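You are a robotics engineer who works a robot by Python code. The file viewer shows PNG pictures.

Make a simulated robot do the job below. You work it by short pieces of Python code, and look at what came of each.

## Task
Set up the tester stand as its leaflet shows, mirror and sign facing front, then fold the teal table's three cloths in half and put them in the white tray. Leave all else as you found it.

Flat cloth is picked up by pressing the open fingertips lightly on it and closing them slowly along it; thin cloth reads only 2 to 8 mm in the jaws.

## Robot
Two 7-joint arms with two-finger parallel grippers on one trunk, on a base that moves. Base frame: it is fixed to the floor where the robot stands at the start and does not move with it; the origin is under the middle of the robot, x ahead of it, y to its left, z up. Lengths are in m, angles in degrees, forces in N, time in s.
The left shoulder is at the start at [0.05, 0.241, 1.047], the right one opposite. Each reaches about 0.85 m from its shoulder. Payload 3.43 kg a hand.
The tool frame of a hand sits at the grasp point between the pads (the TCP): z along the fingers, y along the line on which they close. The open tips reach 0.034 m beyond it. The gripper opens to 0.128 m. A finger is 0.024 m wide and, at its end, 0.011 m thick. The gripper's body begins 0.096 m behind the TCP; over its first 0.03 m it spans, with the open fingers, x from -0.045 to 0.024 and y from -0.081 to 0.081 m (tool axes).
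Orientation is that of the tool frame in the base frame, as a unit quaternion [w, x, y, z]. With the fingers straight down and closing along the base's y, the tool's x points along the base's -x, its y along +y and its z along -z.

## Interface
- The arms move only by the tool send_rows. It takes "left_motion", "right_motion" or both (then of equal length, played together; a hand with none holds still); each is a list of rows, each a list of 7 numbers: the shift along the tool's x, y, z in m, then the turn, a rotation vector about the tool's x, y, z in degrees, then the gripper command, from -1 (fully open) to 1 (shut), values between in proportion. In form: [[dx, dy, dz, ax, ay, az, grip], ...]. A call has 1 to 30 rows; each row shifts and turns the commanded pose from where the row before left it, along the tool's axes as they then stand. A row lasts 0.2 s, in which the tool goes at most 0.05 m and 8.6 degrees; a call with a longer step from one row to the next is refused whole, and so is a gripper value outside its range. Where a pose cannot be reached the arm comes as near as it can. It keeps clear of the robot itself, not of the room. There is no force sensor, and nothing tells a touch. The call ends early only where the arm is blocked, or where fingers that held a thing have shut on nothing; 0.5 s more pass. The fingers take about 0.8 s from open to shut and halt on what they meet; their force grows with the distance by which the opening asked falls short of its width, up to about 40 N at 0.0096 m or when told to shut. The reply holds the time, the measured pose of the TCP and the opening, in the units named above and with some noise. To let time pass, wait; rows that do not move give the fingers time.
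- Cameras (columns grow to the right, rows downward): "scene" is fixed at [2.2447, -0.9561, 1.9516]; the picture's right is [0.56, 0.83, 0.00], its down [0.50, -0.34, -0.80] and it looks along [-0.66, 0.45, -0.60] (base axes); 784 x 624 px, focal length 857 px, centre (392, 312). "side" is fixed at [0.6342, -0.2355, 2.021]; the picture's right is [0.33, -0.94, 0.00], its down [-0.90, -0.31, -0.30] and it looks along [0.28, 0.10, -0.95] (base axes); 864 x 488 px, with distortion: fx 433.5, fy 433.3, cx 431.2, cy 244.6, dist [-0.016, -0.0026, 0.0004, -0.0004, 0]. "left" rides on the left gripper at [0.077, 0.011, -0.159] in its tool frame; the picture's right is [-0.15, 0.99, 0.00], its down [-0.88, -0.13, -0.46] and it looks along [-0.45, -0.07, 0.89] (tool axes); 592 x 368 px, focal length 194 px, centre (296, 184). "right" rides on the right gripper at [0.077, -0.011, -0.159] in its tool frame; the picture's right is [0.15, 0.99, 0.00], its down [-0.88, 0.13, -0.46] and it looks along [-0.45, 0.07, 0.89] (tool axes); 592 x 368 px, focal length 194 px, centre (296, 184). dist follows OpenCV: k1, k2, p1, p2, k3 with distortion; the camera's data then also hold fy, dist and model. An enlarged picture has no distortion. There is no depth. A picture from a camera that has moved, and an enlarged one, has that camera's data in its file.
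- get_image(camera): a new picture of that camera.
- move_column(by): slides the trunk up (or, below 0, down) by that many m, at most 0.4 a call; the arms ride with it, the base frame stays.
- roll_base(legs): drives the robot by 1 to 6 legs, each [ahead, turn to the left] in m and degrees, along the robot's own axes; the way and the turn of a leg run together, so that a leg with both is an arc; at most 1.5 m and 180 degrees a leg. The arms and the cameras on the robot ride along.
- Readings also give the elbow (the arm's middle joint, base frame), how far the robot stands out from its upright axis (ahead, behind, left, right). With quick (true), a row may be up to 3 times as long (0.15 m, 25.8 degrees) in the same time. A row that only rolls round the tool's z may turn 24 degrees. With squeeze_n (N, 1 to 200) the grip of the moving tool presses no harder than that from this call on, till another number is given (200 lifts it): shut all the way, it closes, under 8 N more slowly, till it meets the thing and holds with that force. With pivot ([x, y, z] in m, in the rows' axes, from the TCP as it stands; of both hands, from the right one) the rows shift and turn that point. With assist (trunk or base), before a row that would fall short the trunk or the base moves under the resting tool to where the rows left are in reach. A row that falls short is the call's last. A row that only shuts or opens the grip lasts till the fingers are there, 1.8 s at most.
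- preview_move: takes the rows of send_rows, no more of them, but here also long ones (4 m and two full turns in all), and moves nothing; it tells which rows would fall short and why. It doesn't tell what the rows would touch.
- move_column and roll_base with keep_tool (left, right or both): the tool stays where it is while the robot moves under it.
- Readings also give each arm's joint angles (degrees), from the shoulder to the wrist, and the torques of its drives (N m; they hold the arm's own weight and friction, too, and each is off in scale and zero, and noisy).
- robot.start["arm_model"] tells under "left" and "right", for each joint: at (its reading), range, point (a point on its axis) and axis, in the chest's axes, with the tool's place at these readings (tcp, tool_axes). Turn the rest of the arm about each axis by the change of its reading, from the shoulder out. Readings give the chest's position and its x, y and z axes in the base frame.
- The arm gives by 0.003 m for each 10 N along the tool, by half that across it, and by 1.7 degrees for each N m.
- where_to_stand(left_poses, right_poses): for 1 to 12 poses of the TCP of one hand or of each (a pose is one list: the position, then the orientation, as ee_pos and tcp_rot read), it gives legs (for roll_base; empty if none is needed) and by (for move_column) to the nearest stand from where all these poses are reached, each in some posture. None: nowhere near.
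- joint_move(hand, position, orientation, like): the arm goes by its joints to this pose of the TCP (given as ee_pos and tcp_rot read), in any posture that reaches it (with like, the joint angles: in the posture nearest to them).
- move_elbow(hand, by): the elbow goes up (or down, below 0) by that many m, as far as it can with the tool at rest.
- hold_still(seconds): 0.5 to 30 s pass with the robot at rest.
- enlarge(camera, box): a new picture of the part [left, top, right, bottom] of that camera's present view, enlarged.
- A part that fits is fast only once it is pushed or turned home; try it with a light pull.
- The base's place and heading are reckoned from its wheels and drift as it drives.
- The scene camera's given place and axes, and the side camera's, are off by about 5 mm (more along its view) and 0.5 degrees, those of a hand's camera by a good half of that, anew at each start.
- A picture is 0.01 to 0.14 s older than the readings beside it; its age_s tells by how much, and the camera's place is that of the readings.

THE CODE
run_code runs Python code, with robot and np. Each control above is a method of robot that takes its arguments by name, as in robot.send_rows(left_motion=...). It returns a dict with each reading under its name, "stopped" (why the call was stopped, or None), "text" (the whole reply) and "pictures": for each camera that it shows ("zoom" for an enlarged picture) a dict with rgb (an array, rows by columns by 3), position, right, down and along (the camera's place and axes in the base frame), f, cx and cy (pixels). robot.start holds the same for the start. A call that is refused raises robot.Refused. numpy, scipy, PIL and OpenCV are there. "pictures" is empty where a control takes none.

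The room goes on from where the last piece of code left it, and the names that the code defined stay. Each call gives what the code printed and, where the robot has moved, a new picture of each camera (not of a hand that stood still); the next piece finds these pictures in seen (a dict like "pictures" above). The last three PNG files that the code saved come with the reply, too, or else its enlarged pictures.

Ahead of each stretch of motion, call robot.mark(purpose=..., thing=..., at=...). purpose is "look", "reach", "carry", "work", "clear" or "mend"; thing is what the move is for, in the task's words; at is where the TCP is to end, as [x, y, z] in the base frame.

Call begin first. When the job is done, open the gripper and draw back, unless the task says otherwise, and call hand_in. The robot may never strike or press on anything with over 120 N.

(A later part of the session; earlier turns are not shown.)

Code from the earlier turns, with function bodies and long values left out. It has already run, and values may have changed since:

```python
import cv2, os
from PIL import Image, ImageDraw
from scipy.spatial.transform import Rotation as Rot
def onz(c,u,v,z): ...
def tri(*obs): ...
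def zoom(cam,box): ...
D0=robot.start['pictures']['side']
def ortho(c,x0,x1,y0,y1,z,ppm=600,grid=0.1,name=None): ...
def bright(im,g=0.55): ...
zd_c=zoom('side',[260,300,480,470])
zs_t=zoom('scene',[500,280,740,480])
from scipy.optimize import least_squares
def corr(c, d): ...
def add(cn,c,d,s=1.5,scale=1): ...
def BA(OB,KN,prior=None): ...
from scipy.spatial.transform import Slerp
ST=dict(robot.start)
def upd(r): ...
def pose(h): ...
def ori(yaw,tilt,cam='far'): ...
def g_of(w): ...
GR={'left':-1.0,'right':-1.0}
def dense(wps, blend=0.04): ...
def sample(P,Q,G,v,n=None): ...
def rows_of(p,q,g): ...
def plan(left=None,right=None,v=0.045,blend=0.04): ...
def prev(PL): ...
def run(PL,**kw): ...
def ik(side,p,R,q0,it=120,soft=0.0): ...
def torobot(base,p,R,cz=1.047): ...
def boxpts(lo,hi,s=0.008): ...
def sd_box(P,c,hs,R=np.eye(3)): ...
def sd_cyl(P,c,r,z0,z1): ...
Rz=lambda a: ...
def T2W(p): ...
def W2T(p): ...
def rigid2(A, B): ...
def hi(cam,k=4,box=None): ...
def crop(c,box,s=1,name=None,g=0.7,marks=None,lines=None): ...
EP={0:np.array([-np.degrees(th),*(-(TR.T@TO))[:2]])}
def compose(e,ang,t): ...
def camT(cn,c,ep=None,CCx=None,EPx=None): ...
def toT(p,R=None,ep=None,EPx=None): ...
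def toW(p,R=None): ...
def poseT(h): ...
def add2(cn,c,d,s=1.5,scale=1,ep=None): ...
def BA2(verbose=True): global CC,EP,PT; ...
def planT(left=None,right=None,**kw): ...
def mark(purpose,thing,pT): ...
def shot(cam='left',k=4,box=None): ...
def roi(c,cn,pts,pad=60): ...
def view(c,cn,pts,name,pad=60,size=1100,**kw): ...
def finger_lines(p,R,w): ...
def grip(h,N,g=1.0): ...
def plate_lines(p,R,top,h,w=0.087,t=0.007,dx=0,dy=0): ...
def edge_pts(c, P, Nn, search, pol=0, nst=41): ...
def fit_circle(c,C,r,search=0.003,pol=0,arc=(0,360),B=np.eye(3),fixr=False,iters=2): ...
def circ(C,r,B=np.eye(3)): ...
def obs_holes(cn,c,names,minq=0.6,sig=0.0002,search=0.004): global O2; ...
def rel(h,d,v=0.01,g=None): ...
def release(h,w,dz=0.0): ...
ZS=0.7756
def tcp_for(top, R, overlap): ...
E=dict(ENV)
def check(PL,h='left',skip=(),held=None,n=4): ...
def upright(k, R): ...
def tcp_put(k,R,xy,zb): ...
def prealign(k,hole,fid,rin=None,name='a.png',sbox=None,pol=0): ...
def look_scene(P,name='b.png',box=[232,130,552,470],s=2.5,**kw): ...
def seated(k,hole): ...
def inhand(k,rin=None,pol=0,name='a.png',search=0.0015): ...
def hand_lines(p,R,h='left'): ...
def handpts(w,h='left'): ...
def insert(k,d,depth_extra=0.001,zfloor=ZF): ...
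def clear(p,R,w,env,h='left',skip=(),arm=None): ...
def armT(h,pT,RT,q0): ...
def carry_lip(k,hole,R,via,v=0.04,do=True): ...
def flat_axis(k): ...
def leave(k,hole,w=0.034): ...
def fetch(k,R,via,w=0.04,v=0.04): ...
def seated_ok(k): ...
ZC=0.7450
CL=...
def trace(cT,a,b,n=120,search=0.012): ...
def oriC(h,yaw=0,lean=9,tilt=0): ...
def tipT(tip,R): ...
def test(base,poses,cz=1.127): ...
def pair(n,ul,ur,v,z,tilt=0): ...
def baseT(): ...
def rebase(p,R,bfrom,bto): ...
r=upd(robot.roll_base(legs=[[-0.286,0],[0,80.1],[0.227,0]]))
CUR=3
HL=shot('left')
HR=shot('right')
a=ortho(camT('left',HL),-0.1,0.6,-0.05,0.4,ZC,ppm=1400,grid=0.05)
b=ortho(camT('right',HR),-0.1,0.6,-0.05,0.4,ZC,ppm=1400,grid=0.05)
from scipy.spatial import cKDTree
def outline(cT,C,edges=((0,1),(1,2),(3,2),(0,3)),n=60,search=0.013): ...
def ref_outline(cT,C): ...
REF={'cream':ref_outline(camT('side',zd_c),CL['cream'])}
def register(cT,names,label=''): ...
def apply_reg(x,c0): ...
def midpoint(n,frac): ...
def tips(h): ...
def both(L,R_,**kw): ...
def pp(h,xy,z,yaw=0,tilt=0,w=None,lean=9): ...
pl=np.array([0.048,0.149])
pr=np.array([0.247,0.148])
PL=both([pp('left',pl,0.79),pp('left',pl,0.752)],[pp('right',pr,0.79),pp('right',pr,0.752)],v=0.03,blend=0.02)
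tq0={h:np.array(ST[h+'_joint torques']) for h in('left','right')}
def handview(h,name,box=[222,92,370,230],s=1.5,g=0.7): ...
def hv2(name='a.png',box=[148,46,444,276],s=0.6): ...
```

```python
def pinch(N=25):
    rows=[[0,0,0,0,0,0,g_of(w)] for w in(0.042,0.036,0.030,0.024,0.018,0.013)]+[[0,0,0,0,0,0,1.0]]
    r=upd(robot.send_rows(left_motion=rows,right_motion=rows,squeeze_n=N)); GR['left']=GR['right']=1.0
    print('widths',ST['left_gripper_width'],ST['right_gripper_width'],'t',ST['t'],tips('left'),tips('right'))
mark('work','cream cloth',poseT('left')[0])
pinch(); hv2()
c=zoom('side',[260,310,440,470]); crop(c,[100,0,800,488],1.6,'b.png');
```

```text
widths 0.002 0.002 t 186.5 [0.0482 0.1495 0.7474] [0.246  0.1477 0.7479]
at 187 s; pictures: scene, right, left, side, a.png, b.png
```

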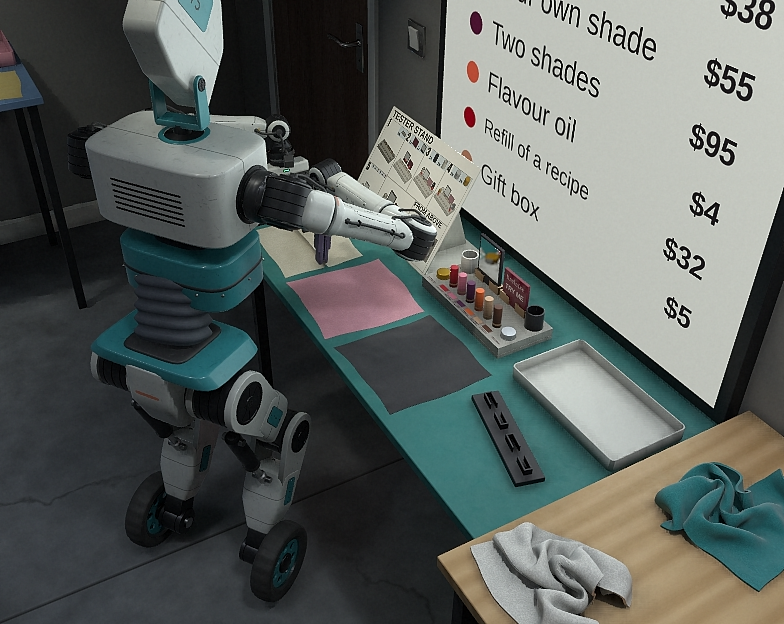

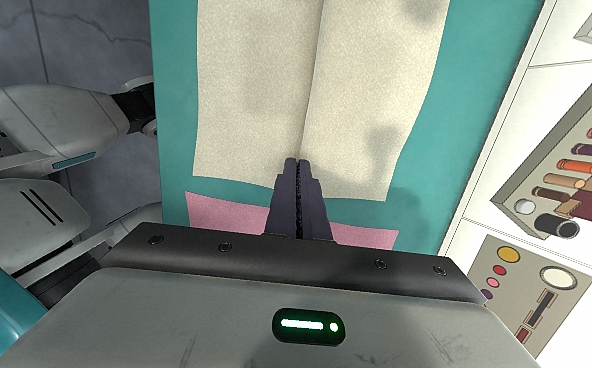

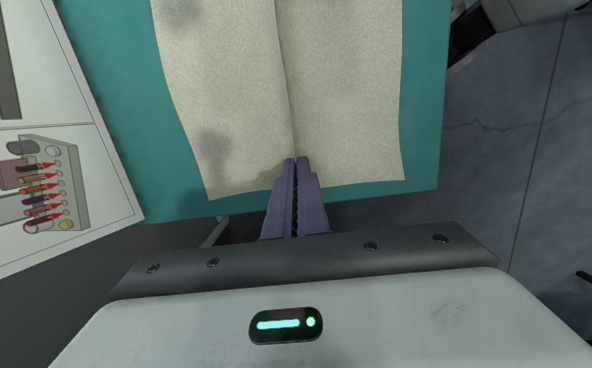

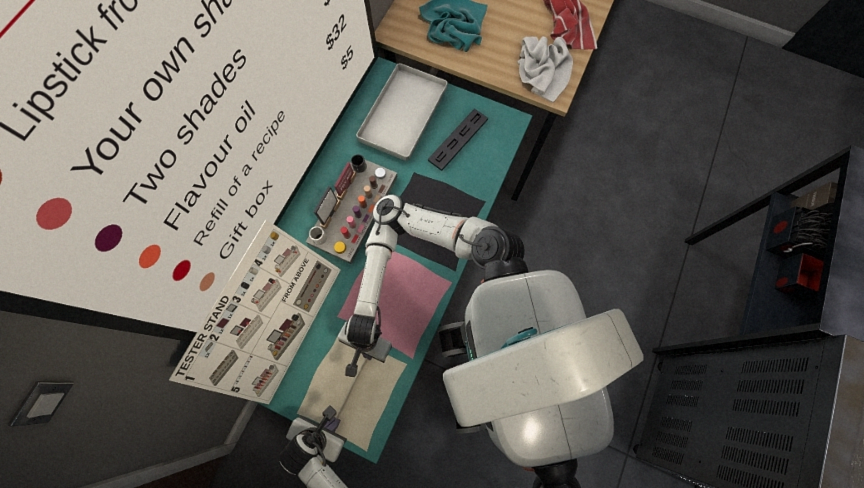

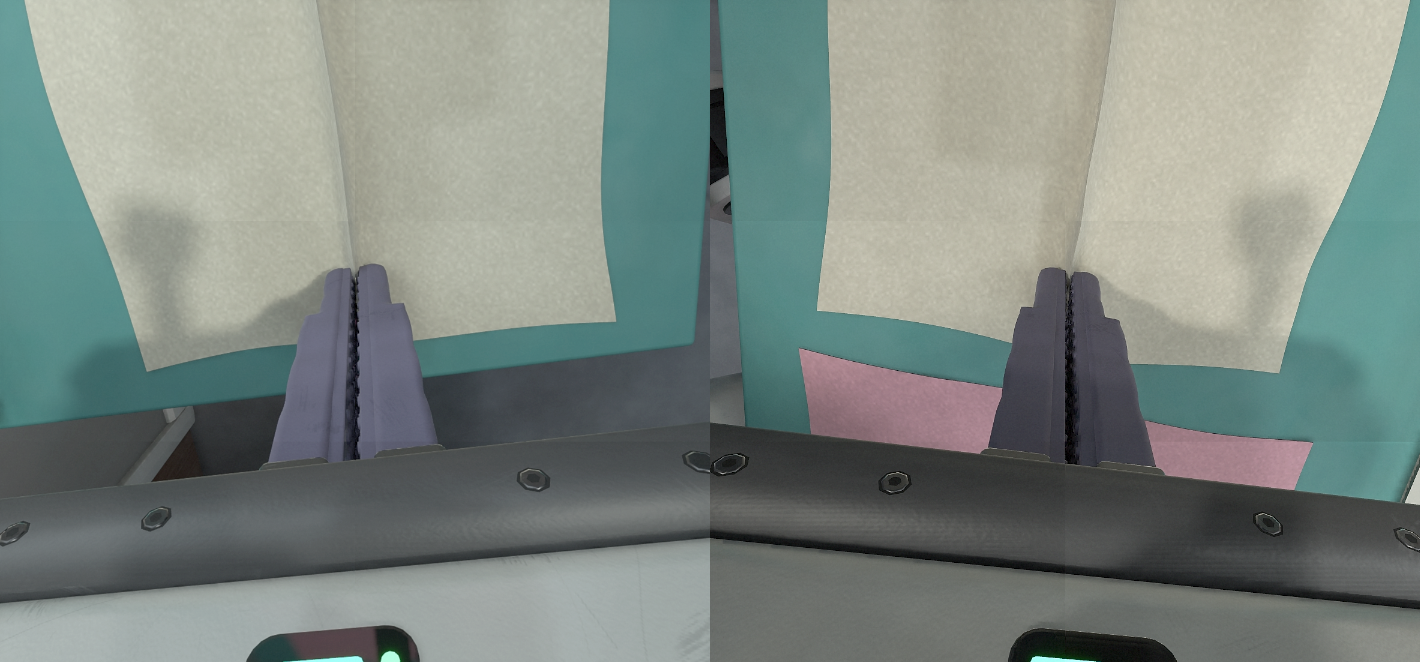

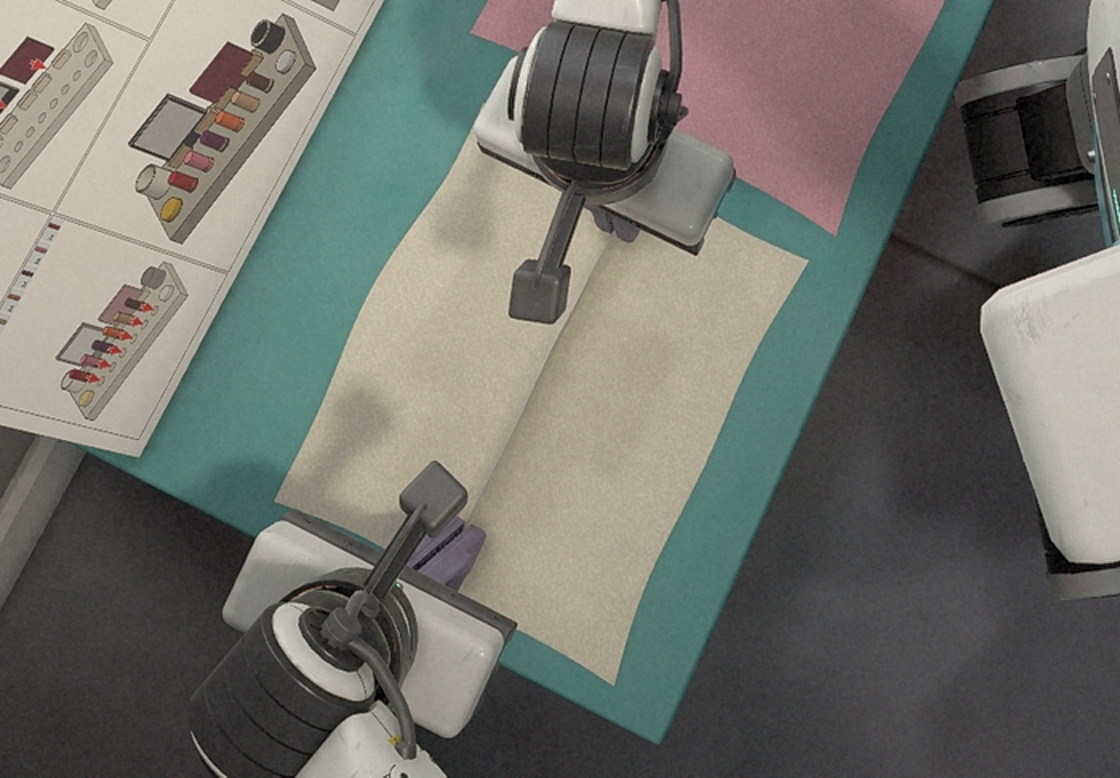

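```python
tl=tips('left');tr=tips('right')
mark('work','cream cloth',pp('left',tl,0.92)[0])
run(both([pp('left',tl,0.92)],[pp('right',tr,0.92)],v=0.025,blend=0))
hv2()
c=zoom('scene',[220,120,420,290]); crop(c,[0,0,784,624],1.3,'b.png')
c=zoom('side',[260,310,440,470]); crop(c,[100,0,800,488],1.6,'c.png');
```

```text
left n 9 err mm [ 0.  -0.  -1.9] deg [-0.16  0.16 -0.04] w 0.002 q [90.9, 17.6, -79.7, 72.1, -84.0, 97.4, -69.6] chest z 1.1244
right n 9 err mm [-1.  -0.5 -2.1] deg [-0.05 -0.28  0.33] w 0.002 q [81.3, 37.7, -68.2, 118.2, -91.9, 99.8, 23.5] chest z 1.1244
at 190 s; pictures: scene, right, left, side, a.png, b.png, c.png
```

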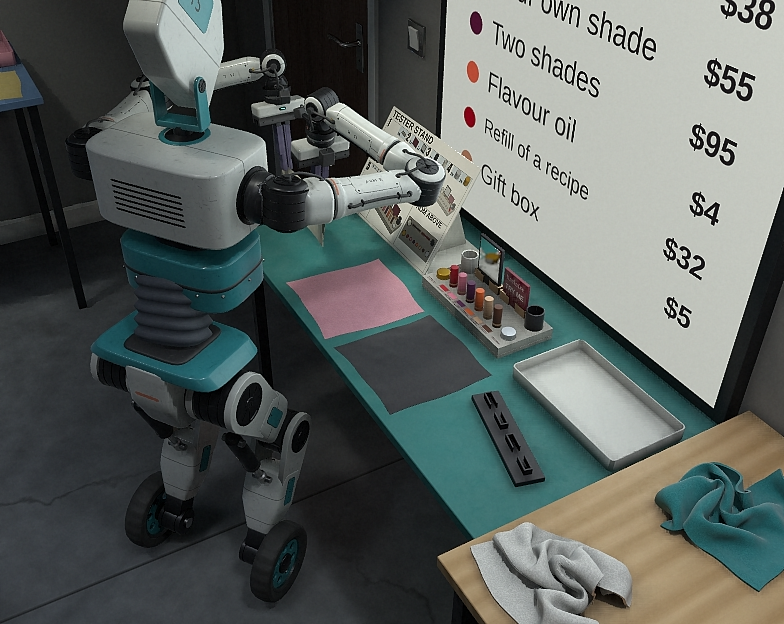

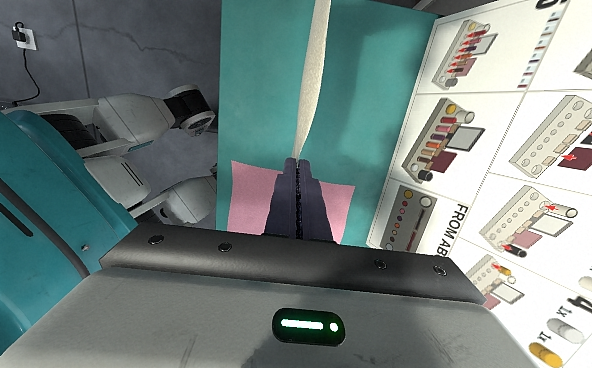

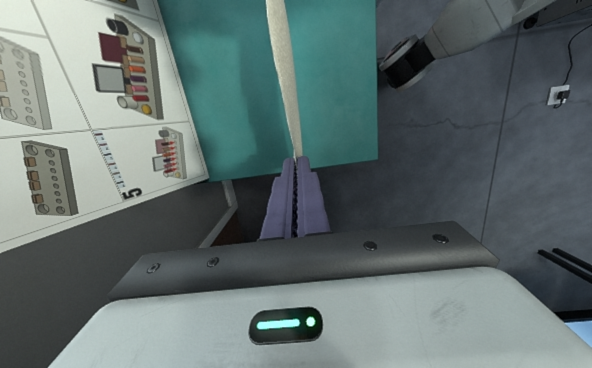

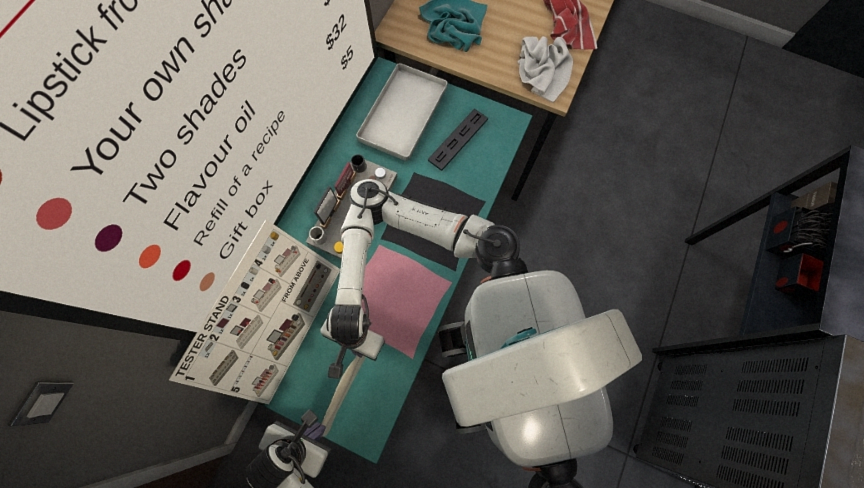

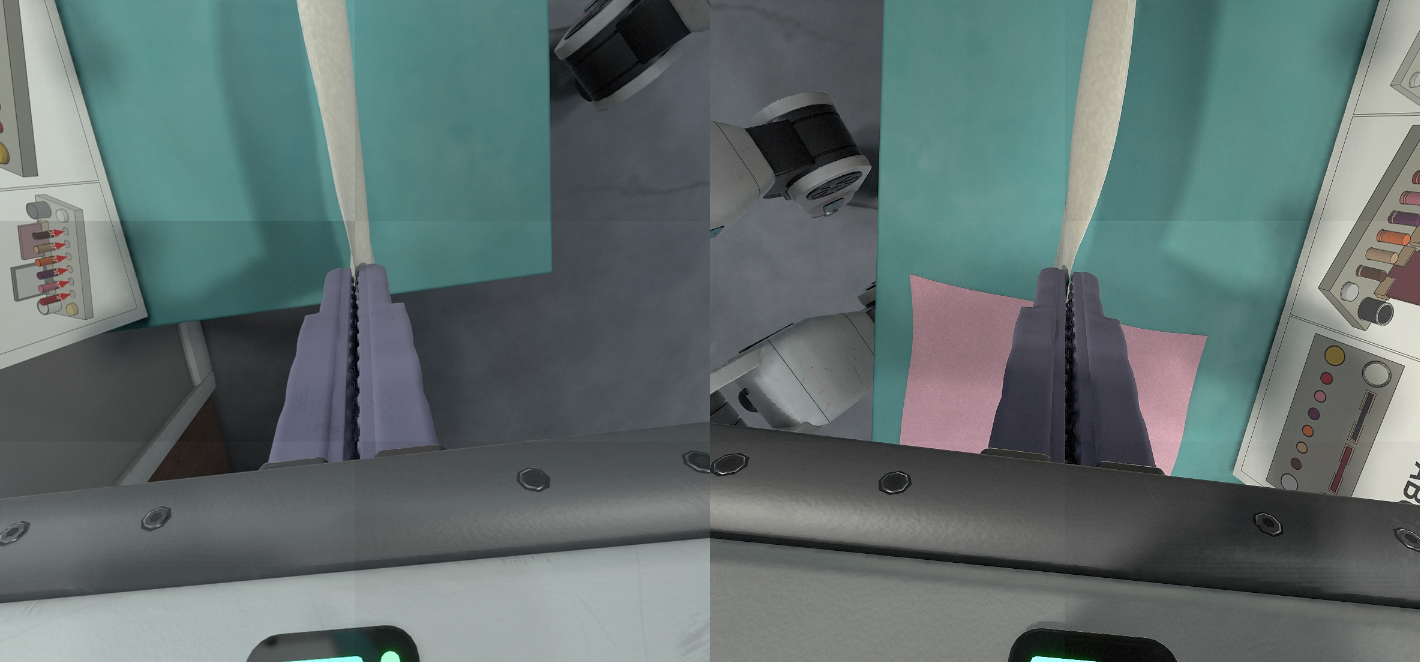

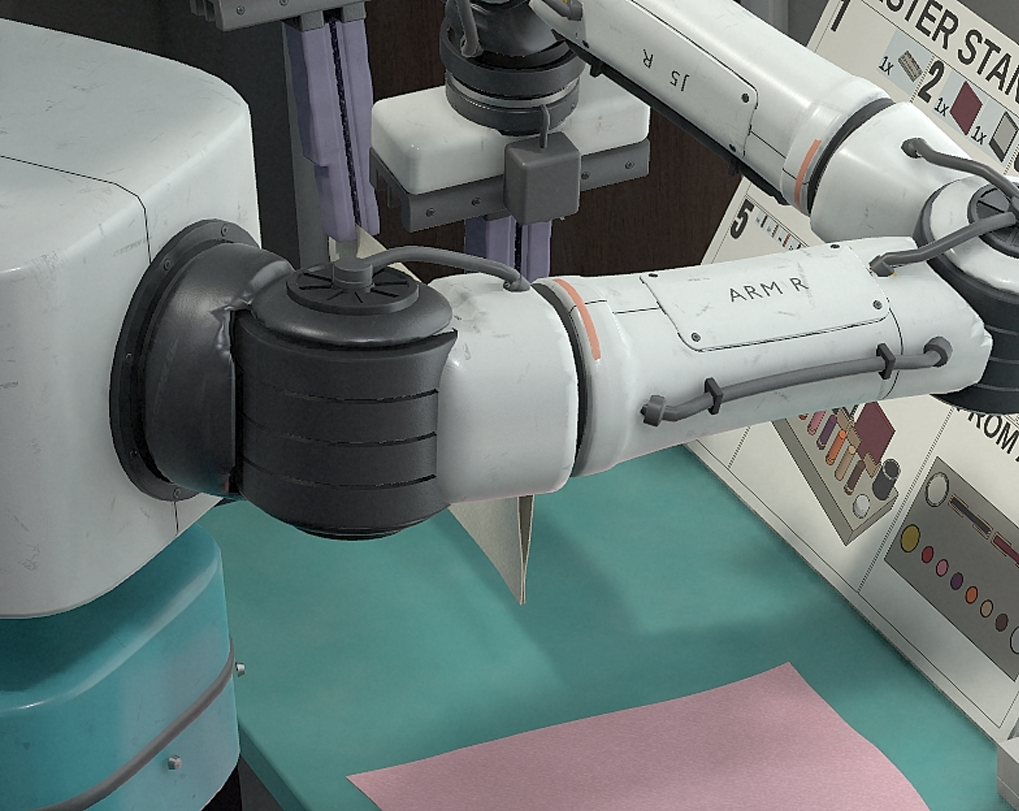

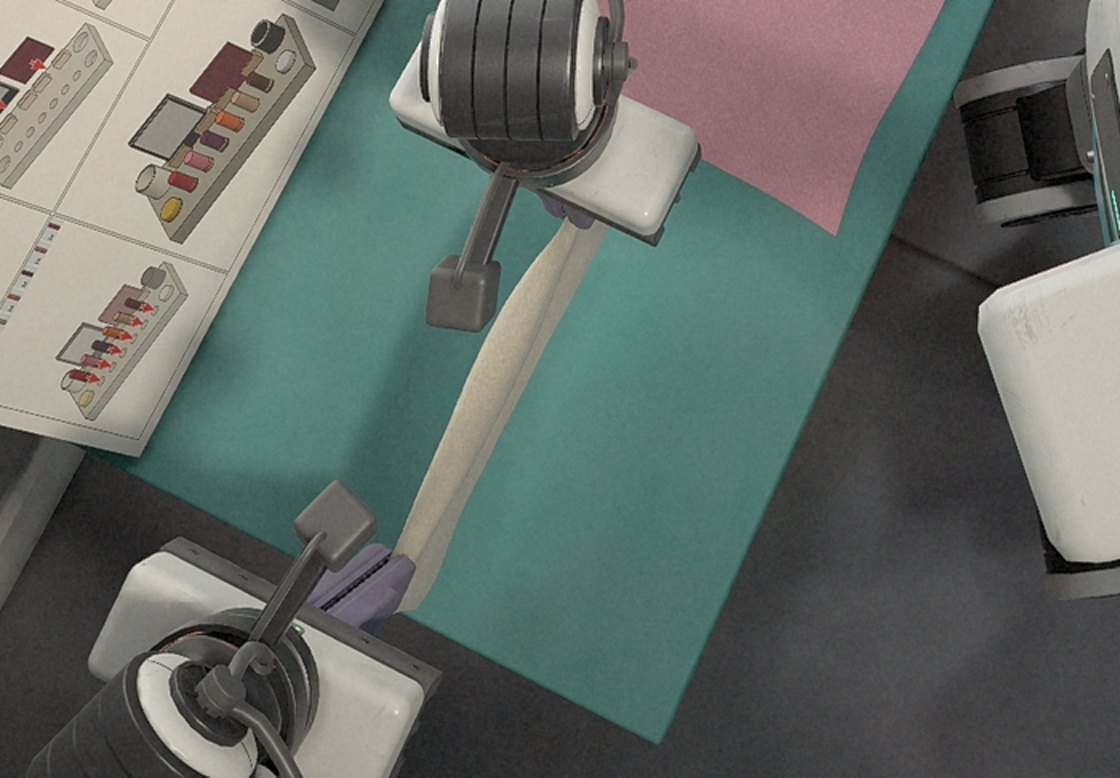

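```python
def sim_legs(b,legs,n=20):
    b=np.array(b,float); out=[b.copy()]
    for d,a in legs:
        for i in range(n):
            hh=np.radians(b[2]+a/n/2); b+=[d/n*np.cos(hh),d/n*np.sin(hh),a/n]; out.append(b.copy())
    return np.array(out)
legs=[[-0.22,0],[0,-95.4],[0.17,0],[0.19,44]]
b0=baseT(); B=sim_legs(b0,legs); print(B[-1])
for h in('left','right'):
    P=np.array([rebase(tips(h),np.eye(3),b0,b)[0] for b in B]); print(h,P[-1],'max v',P[:,1].max().round(3),'max u',P[:,0].max().round(3))
mark('carry','cream cloth',[0.90,0.375,0.79])
r=upd(robot.roll_base(legs=legs)); print(r['text']); print(baseT())
EP[4]=EP[3].copy(); CUR=4
HL=shot('left')
ortho(camT('left',HL),0.55,1.25,-0.05,0.6,ZS,ppm=1400,grid=0.05,name='a.png');
```

```text
[ 0.7796 -0.1907 73.9728]
left [0.8719 0.3215 0.9181] max v 0.321 max u 1.088
right [0.9932 0.166  0.9179] max v 0.166 max u 1.077
t: 198.9
left_ee_pos: [1.2625, 0.0684, 0.9517]
left_tcp_rot: [0.038, 0.882, -0.465, 0.068]
left_gripper_width: 0.002
left_joint angles: [90.8, 17.7, -79.7, 72.1, -84.0, 97.4, -69.6]
left_joint torques: [16.75, 2.27, 6.23, 0.16, 0.07, 0.2, -0.02]
left_elbow: [0.963, 0.001, 1.132]
right_ee_pos: [1.3787, -0.1036, 0.9514]
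right_tcp_rot: [-0.067, 0.462, 0.884, 0.036]
right_gripper_width: 0.002
right_joint angles: [81.3, 37.7, -68.2, 118.3, -92.1, 99.8, 23.5]
right_joint torques: [12.22, -0.23, 5.72, -0.05, -0.08, -0.05, -0.08]
right_elbow: [1.634, -0.297, 1.093]
trunk travel left (down, up): [-0.296, 0.105]
robot x, y, heading: [1.1338, -0.4372, 69.6]
stands out: [0.6, 0.28, 0.38, 0.48]
chest position: [1.1377, -0.438, 1.1244]
chest axes: [[0.3473, 0.9377, 0.0001], [-0.9377, 0.3473, 0.0001], [0.0001, -0.0001, 1.0]]
[ 0.7815 -0.2002 73.3728]
at 199 s; pictures: scene, right, left, side, a.png
```

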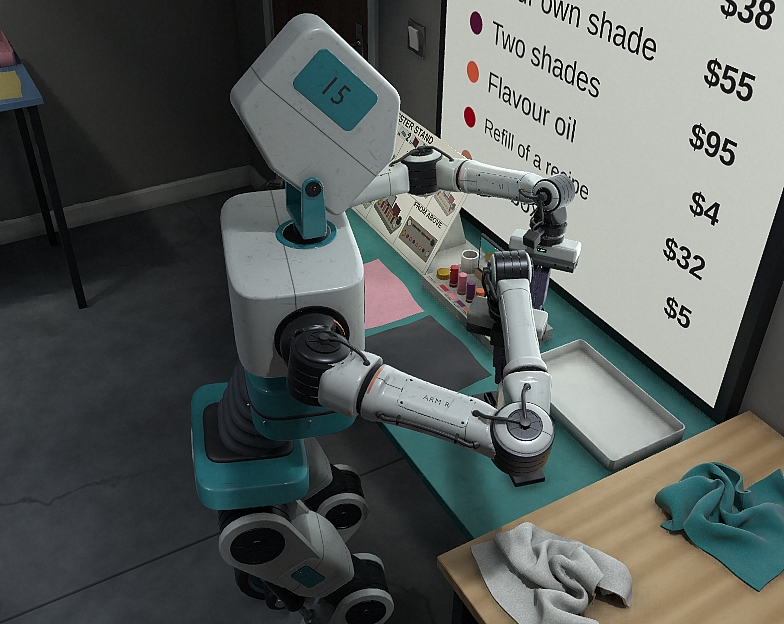

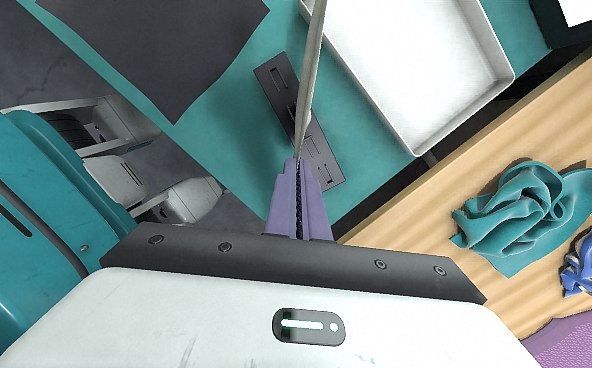

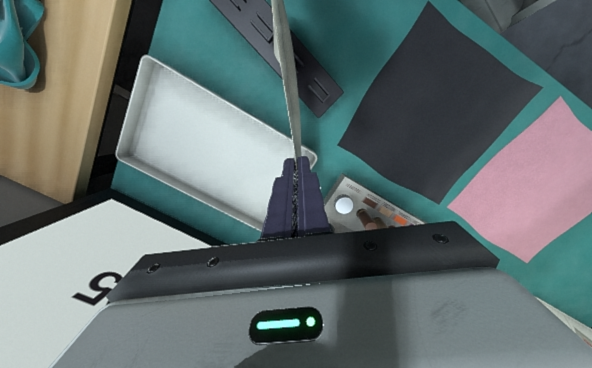

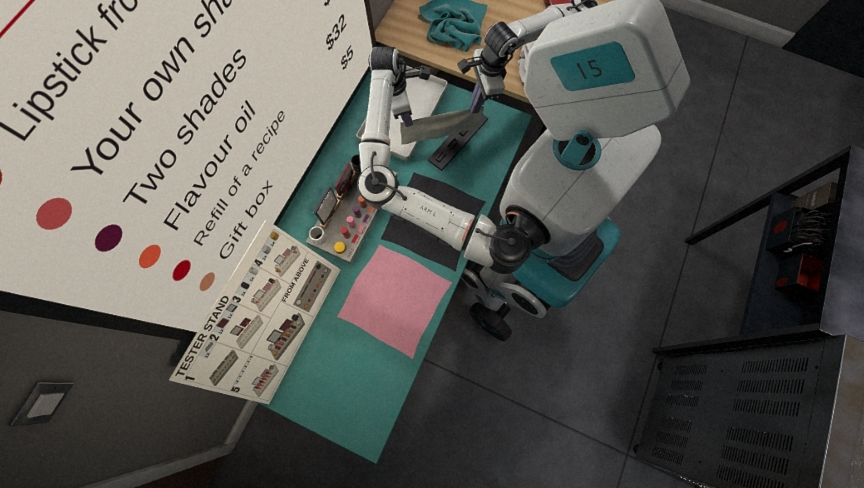

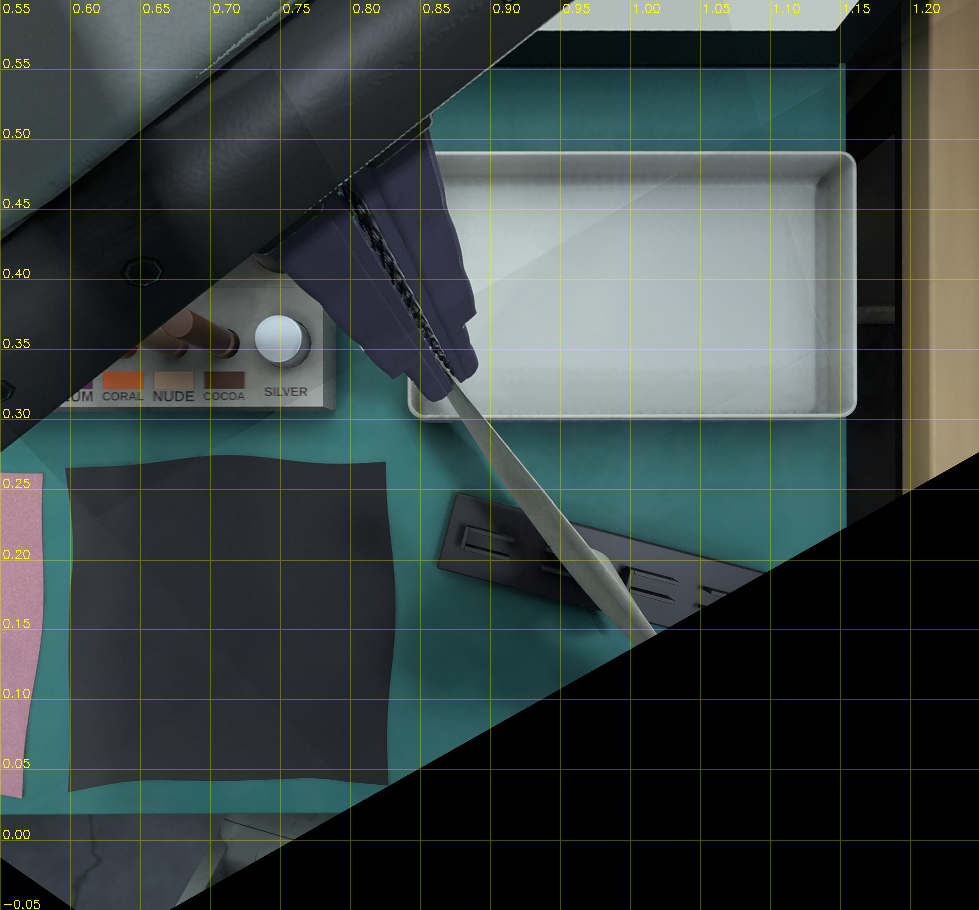

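```python
REF['pink']=ref_outline(camT('side',zoom('side',[290,235,500,365])),CL['pink'])
REF['black']=ref_outline(camT('side',D0),CL['black'])
apply_reg(*register(camT('left',HL),['pink','black'],'left')); register(camT('left',HL),['pink','black'],'left')
print(baseT(),tips('left'),tips('right'),np.linalg.norm(tips('left')-tips('right')))
cT=camT('left',HL)
im=ortho(cT,0.8,1.2,0.27,0.53,0.7775,ppm=2500,grid=0.02,name='a.png')
for n in('pink','black'):
    for fr in(0.02,0.1,0.5,0.9,0.98): print(n,fr,midpoint(n,fr))
    print(REF[n][(0,1)][300],REF[n][(3,2)][300])
cs=camT('scene',zs_t); print('floor edge test',[ (z,onz(cs,270,217,z)) for z in(0.745,0.747,0.749)])
```

```text
left yaw -0.13 shift mm [-0.2  5.4] about [0.592 0.165] inliers 312/409
left yaw -0.00 shift mm [-0. -0.] about [0.591 0.17 ] inliers 306/402
[ 0.7804 -0.1952 73.2387] [0.8799 0.3133 0.9181] [1.0005 0.1573 0.9178] 0.1971382452083631
pink 0.02 (array([0.3043, 0.1544]), array([0.0149, 0.2508]))
pink 0.1 (array([0.3235, 0.1553]), array([0.0147, 0.2476]))
pink 0.5 (array([0.4195, 0.1545]), array([0.015 , 0.2532]))
pink 0.9 (array([0.5147, 0.1439]), array([0.0147, 0.2475]))
pink 0.98 (array([0.5338, 0.1419]), array([0.0149, 0.2507]))
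[0.2967 0.1536] [0.5503 0.1413]
black 0.02 (array([0.5802, 0.1463]), array([-0.001 ,  0.2505]))
black 0.1 (array([0.5992, 0.1482]), array([-0.001 ,  0.2471]))
black 0.5 (array([0.6948, 0.1542]), array([-0.0015,  0.253 ]))
black 0.9 (array([0.7902, 0.1502]), array([-0.0018,  0.2472]))
black 0.98 (array([0.8093, 0.1498]), array([-0.002 ,  0.2509]))
[0.5717 0.1462] [0.8248 0.1518]
floor edge test [(0.745, array([0.8418, 0.4997, 0.745 ])), (0.747, array([0.8436, 0.4978, 0.747 ])), (0.749, array([0.8454, 0.496 , 0.749 ]))]
at 199 s; pictures: a.png
```

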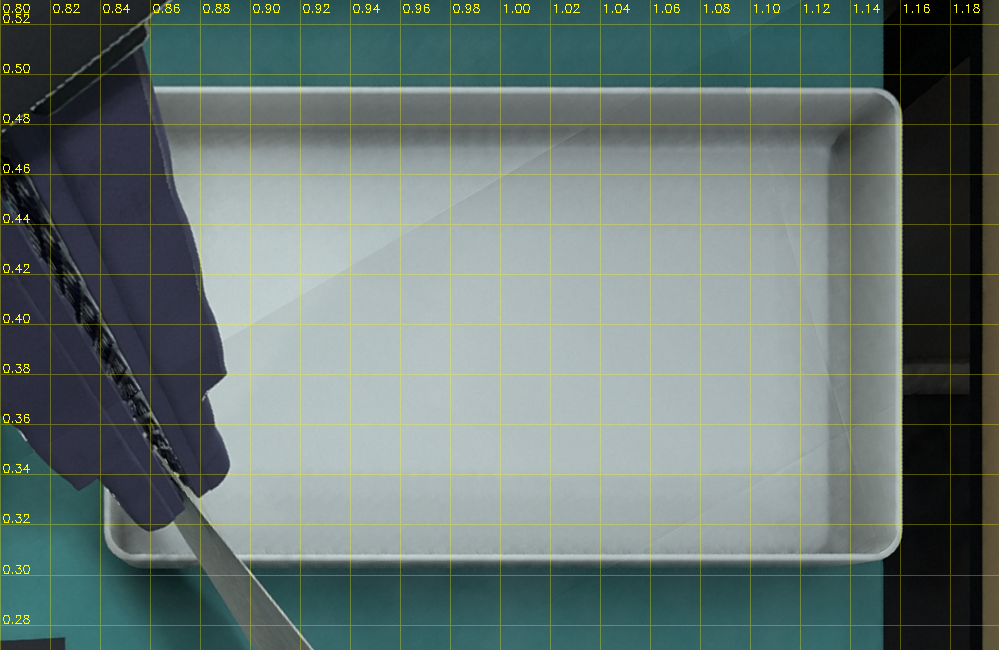

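```python
def frame_now():
    a,b=tips('left'),tips('right'); c=(a+b)/2; yaw=np.degrees(np.arctan2(*(b-a)[[1,0]]))
    z=Rz(-yaw)@(poseT('left')[1][:,2]+poseT('right')[1][:,2]); return np.r_[c,yaw,np.degrees(np.arctan2(z[1],-z[2]))],np.linalg.norm(b-a)
def rigid(keys,span=None,v=0.035,blend=0.02,w=None):
    f0,s0=frame_now(); span=s0 if span is None else span
    K=np.array([f0]+[np.array(k,float) for k in keys]); sc=np.array([1,1,1,0.004,0.005]); X=[]
    for a,b in zip(K[:-1],K[1:]):
        n=max(2,int(np.linalg.norm((b-a)*sc)/0.001)); X+=list(a+(b-a)*(np.arange(n)/n)[:,None])
    X=np.array(X+[K[-1]]);N=len(X);k=int(blend/0.001);X2=X.copy()
    for i in range(N):
        m=min(k,i,N-1-i); X2[i]=X[i-m:i+m+1].mean(0)
    D={}
    for h,sg in(('left',-1),('right',1)):
        P=[];Q=[]
        for i,x in enumerate(X2):
            sp=s0+(span-s0)*i/(N-1); R=oriC(h,x[3],9,x[4]); p,R=toW(tipT(x[:3]+sg*sp/2*Rz(x[3])[:,0],R),R); P.append(p);Q.append(R)
        P=np.array(P);Q=Rot.from_matrix(np.array(Q)); p0,R0=pose(h); fade=np.clip(1-np.arange(N)/min(N-1,40),0,1)
        P=P+fade[:,None]*(p0-P[0]); Q=Rot.from_rotvec(fade[:,None]*(Rot.from_matrix(R0)*Q[0].inv()).as_rotvec())*Q; D[h]=(P,Q)
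    ds=np.max([np.maximum(np.linalg.norm(np.diff(P,axis=0),axis=1),(Q[:-1].inv()*Q[1:]).magnitude()*0.335) for P,Q in D.values()],0)+1e-7
    s=np.r_[0,np.cumsum(ds)];L=s[-1]; n=max(2,int(np.ceil(L/v+1.25))); ww=np.ones(n)
    if n>=4: ww[0]=0.5;ww[-1]=0.4;ww[-2]=0.85
    tt=np.clip(np.r_[0,np.cumsum(ww)]/ww.sum()*L,0,L)
    return {h:(np.stack([np.interp(tt,s,P[:,i]) for i in range(3)],1),Slerp(s,Q)(tt),np.full(n+1,GR[h]) if w is None else np.linspace(GR[h],g_of(w),n+1)) for h,(P,Q) in D.items()}
print(frame_now())
E['tray']=('b',[1.001,0.40,0.745],[0.16,0.095,0.002],np.eye(3))
E['trayN']=('b',[1.001,0.307,0.7605],[0.16,0.0015,0.017],np.eye(3));E['trayF']=('b',[1.001,0.4935,0.7605],[0.16,0.0015,0.017],np.eye(3))
E['trayL']=('b',[0.843,0.40,0.7605],[0.0015,0.095,0.017],np.eye(3));E['trayR']=('b',[1.159,0.40,0.7605],[0.0015,0.095,0.017],np.eye(3))
E['wood']=('b',[1.6,0.25,0.80],[0.39,0.37,0.07],np.eye(3))
PL=rigid([[1.0,0.42,0.915,-5,28],[1.001,0.47,0.885,0,35]],v=0.03)
check(PL,'left');check(PL,'right');print(prev(PL))
```

```text
(array([  0.9402,   0.2353,   0.918 , -52.2943,  -0.0905]), np.float64(0.1971382452083631))
clear [(0.101, 'wall', 'fin', 14), (0.104, 'trayF', 'fin', 14), (0.109, 'trayL', 'fin', 14), (0.129, 'tray', 'fin', 14)] joint margin 18 rows 14 q [  87.   20.  -89.   80. -126.   73.  -10.]
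clear [(0.097, 'wood', 'fin', 14), (0.101, 'wall', 'fin', 14), (0.104, 'trayF', 'fin', 14), (0.109, 'trayR', 'fin', 14)] joint margin 15 rows 14 q [  78.   24.  -71.   61. -108.   61.  -75.]
every row is in reach
at 199 s; pictures: scene, side
```

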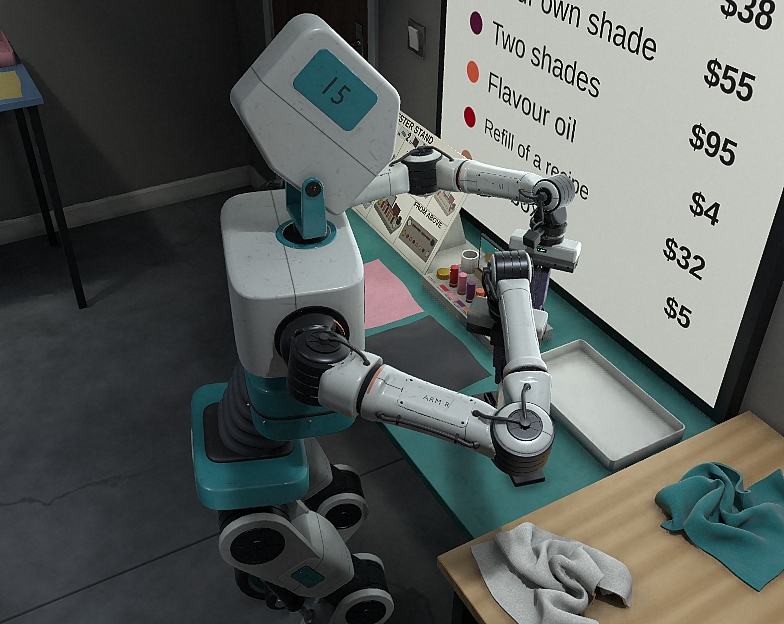

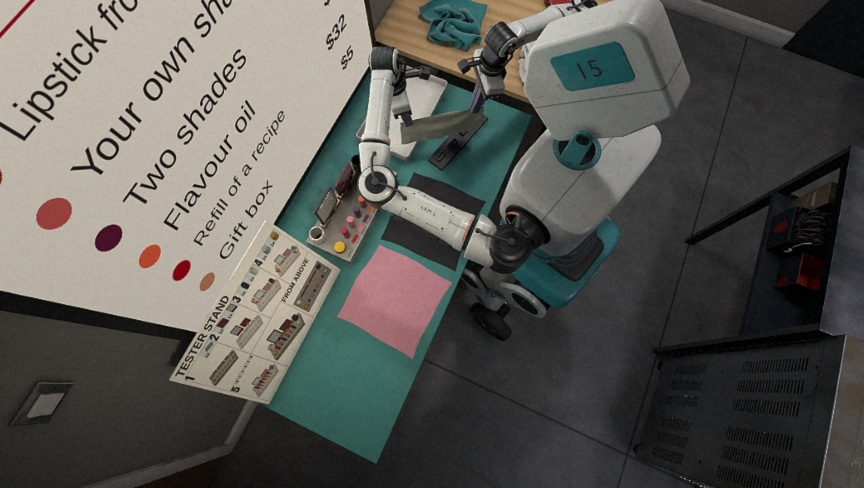

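```python
PL=rigid([[1.0,0.42,0.915,-5,28],[1.001,0.465,0.888,0,35]],v=0.03)
run(PL); print(frame_now())
def trayviews():
    cs=zoom('scene',[490,290,720,480]); cd=zoom('side',[320,30,490,170])
    crop(cs,[0,0,784,624],1.3,'a.png'); crop(cd,[120,0,760,488],1.7,'b.png'); return cs,cd
cs,cd=trayviews(); hv2('c.png',box=[148,0,444,276],s=0.6)
```

```text
left n 14 err mm [-0.1  0.5  0.4] deg [ 0.21 -0.08 -0.04] w 0.002 q [86.9, 19.9, -88.8, 81.6, -125.9, 74.1, -9.8] chest z 1.1244
right n 14 err mm [-0.4  0.2  0.1] deg [-0.25 -0.17  0.04] w 0.002 q [78.6, 24.6, -71.2, 62.8, -108.0, 61.8, -73.7] chest z 1.1244
(array([ 1.0008,  0.4653,  0.8882, -0.1295, 34.9779]), np.float64(0.19692513653210497))
at 203 s; pictures: scene, right, left, side, a.png, b.png, c.png
```

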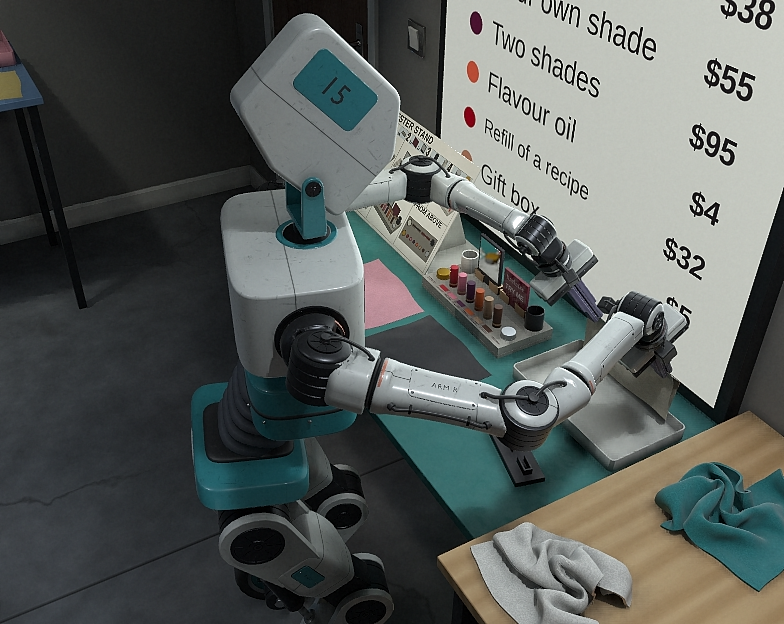

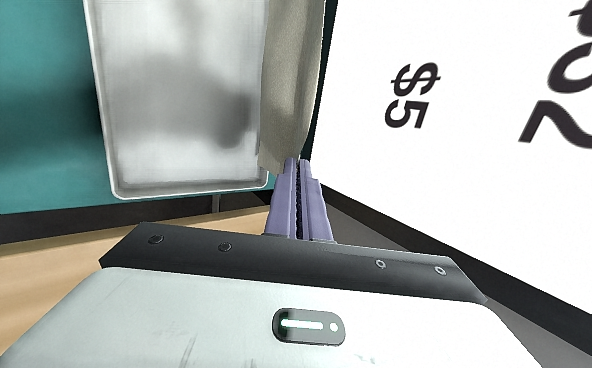

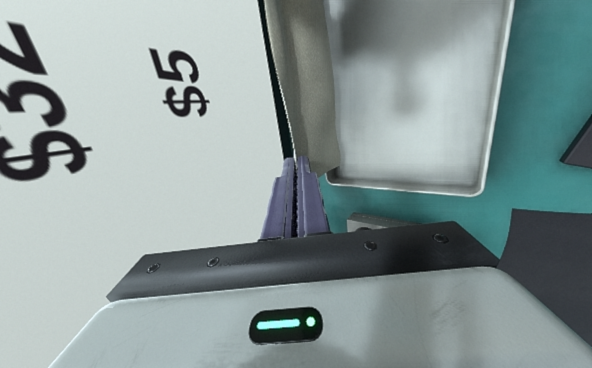

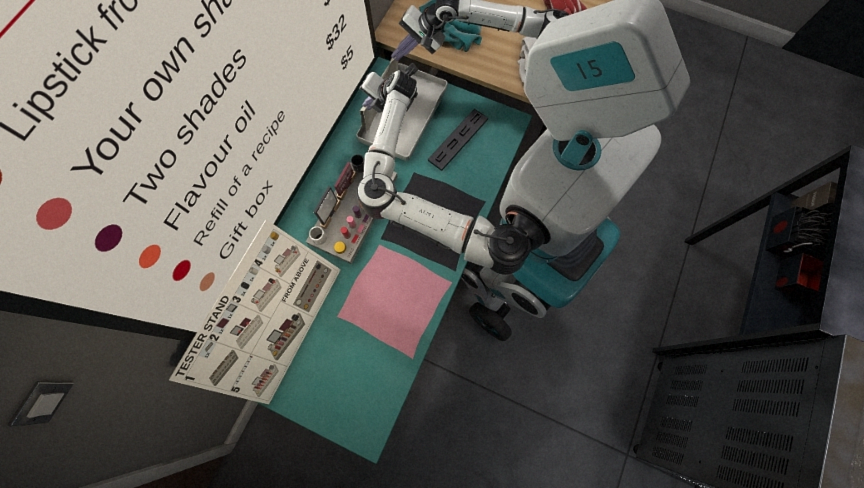

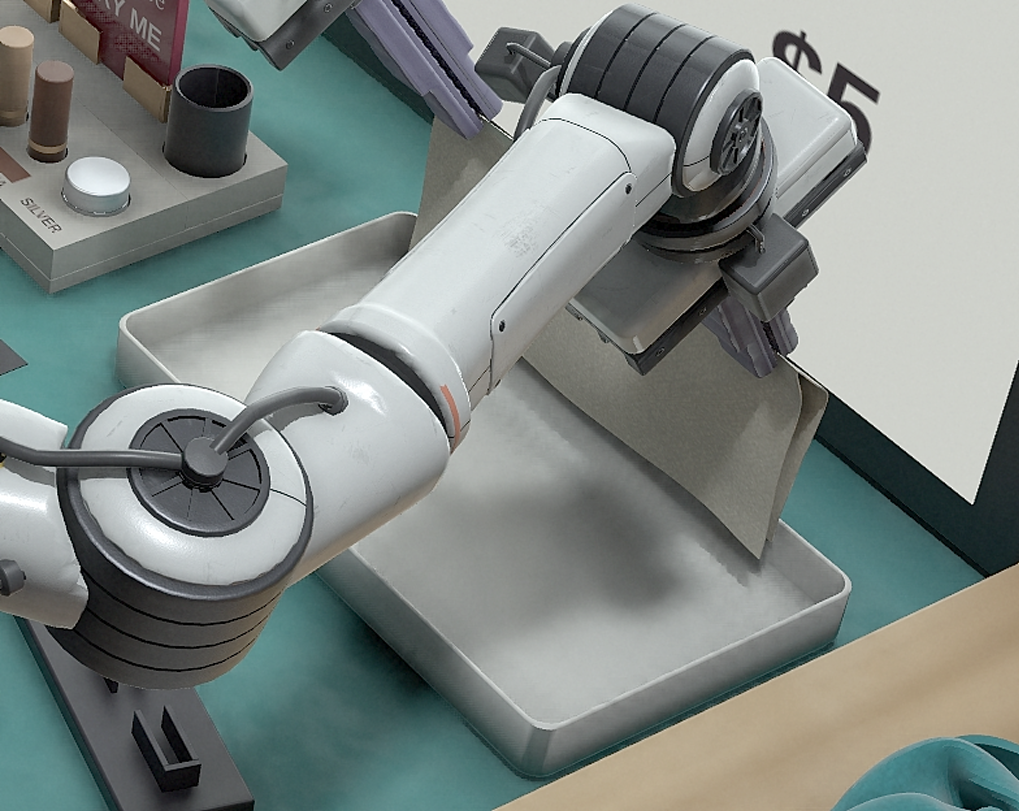

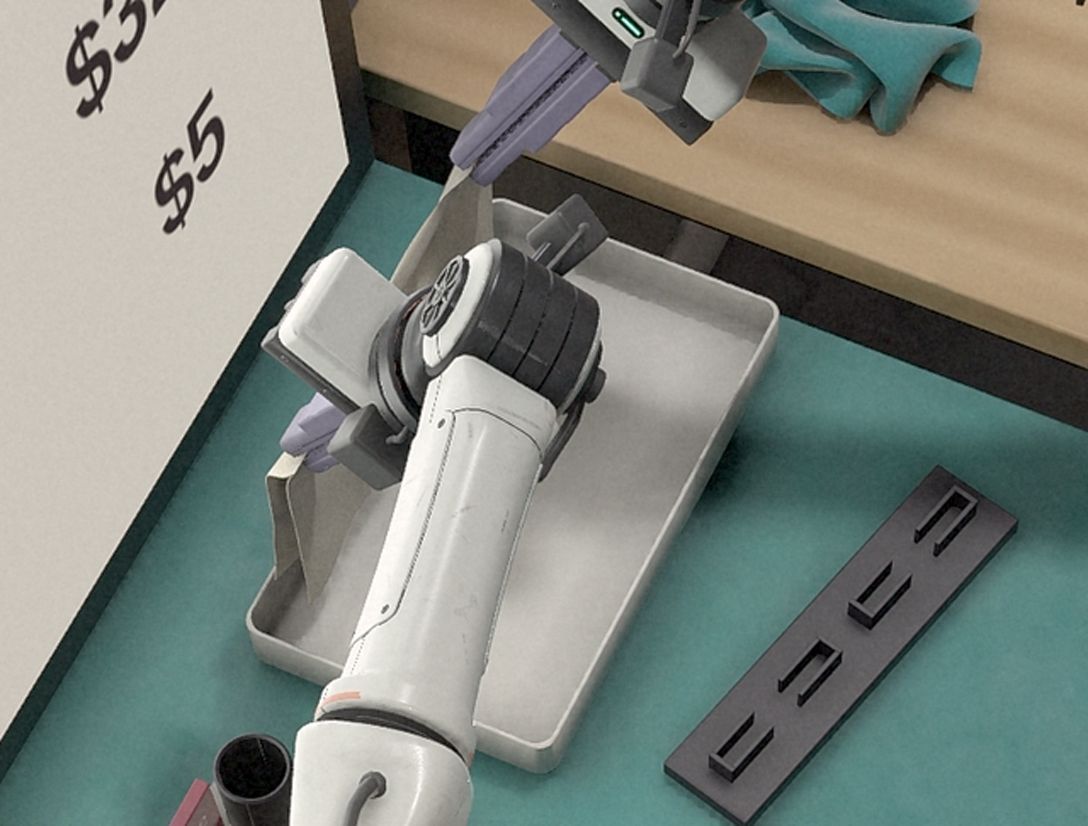

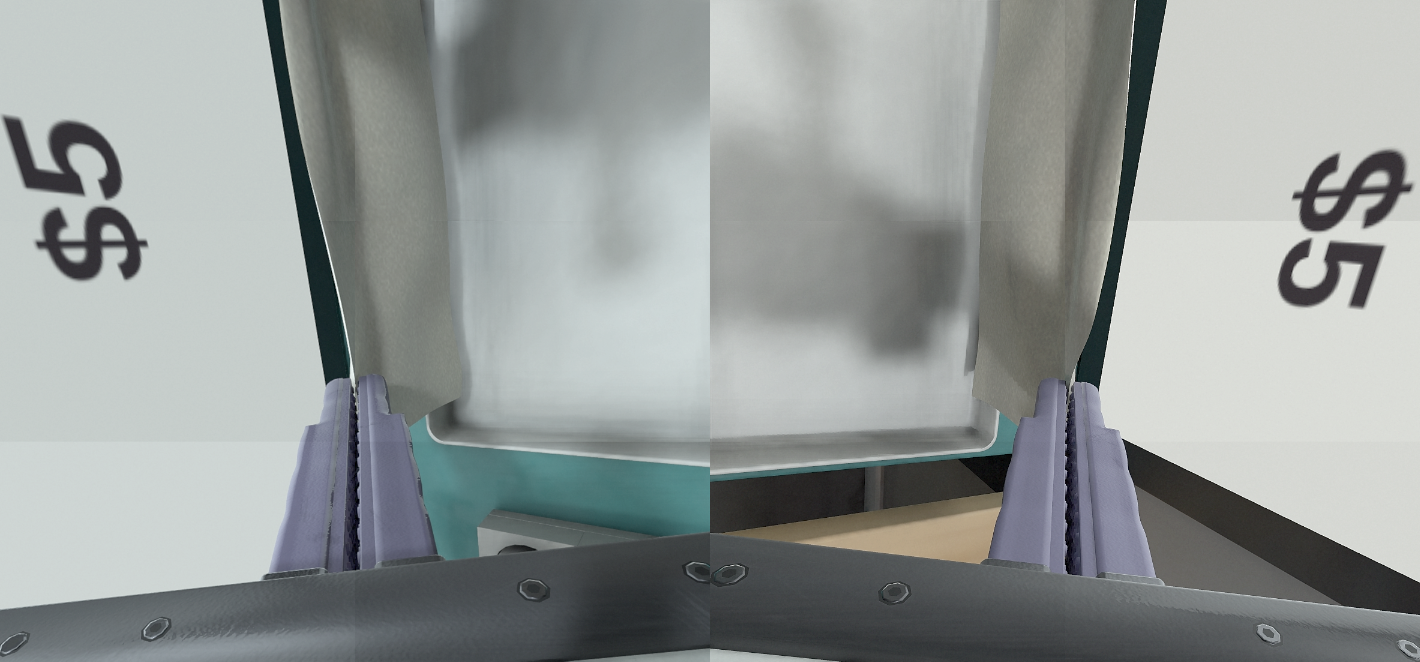

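```python
HRr=shot('right',4,[148,0,444,276]); HLl=shot('left',4,[148,0,444,276])
print('right corner',tri((camT('scene',cs),760/1.3,558/1.3),(camT('right',HRr),(974-710)/0.6,395/0.6)))
print('left corner',tri((camT('side',cd),120+311/1.7,602/1.7),(camT('left',HLl),463/0.6,397/0.6)))
LAY=lambda dz=0:[[1.001,0.462,0.858+dz,0,35],[1.001,0.435,0.833+dz,0,35],[1.001,0.395,0.792+dz,0,35],[1.001,0.371,0.765+dz,0,35]]
PL=rigid(LAY(),v=0.014,blend=0.01); check(PL,'left');check(PL,'right');print(prev(PL))
```

```text
right corner (array([1.1248, 0.471 , 0.7798]), np.float64(0.002185389724805891))
left corner (array([0.8744, 0.4685, 0.7741]), np.float64(0.0001626145617584687))
clear [(0.009, 'tray', 'fin', 13), (0.025, 'trayN', 'fin', 13), (0.041, 'trayL', 'fin', 12), (0.056, 'rack', 'body', 13)] joint margin 22 rows 13 q [  75.   20.  -97.   96. -142.   75.   10.]
clear [(0.009, 'tray', 'fin', 13), (0.025, 'trayN', 'fin', 13), (0.041, 'trayR', 'fin', 12), (0.042, 'wood', 'body', 13)] joint margin 43 rows 13 q [  63.   40.  -76.   87. -121.   51.  -60.]
every row is in reach
at 203 s; pictures: scene, side, 553_zoom.png, 554_zoom.png, 555_zoom.png
```

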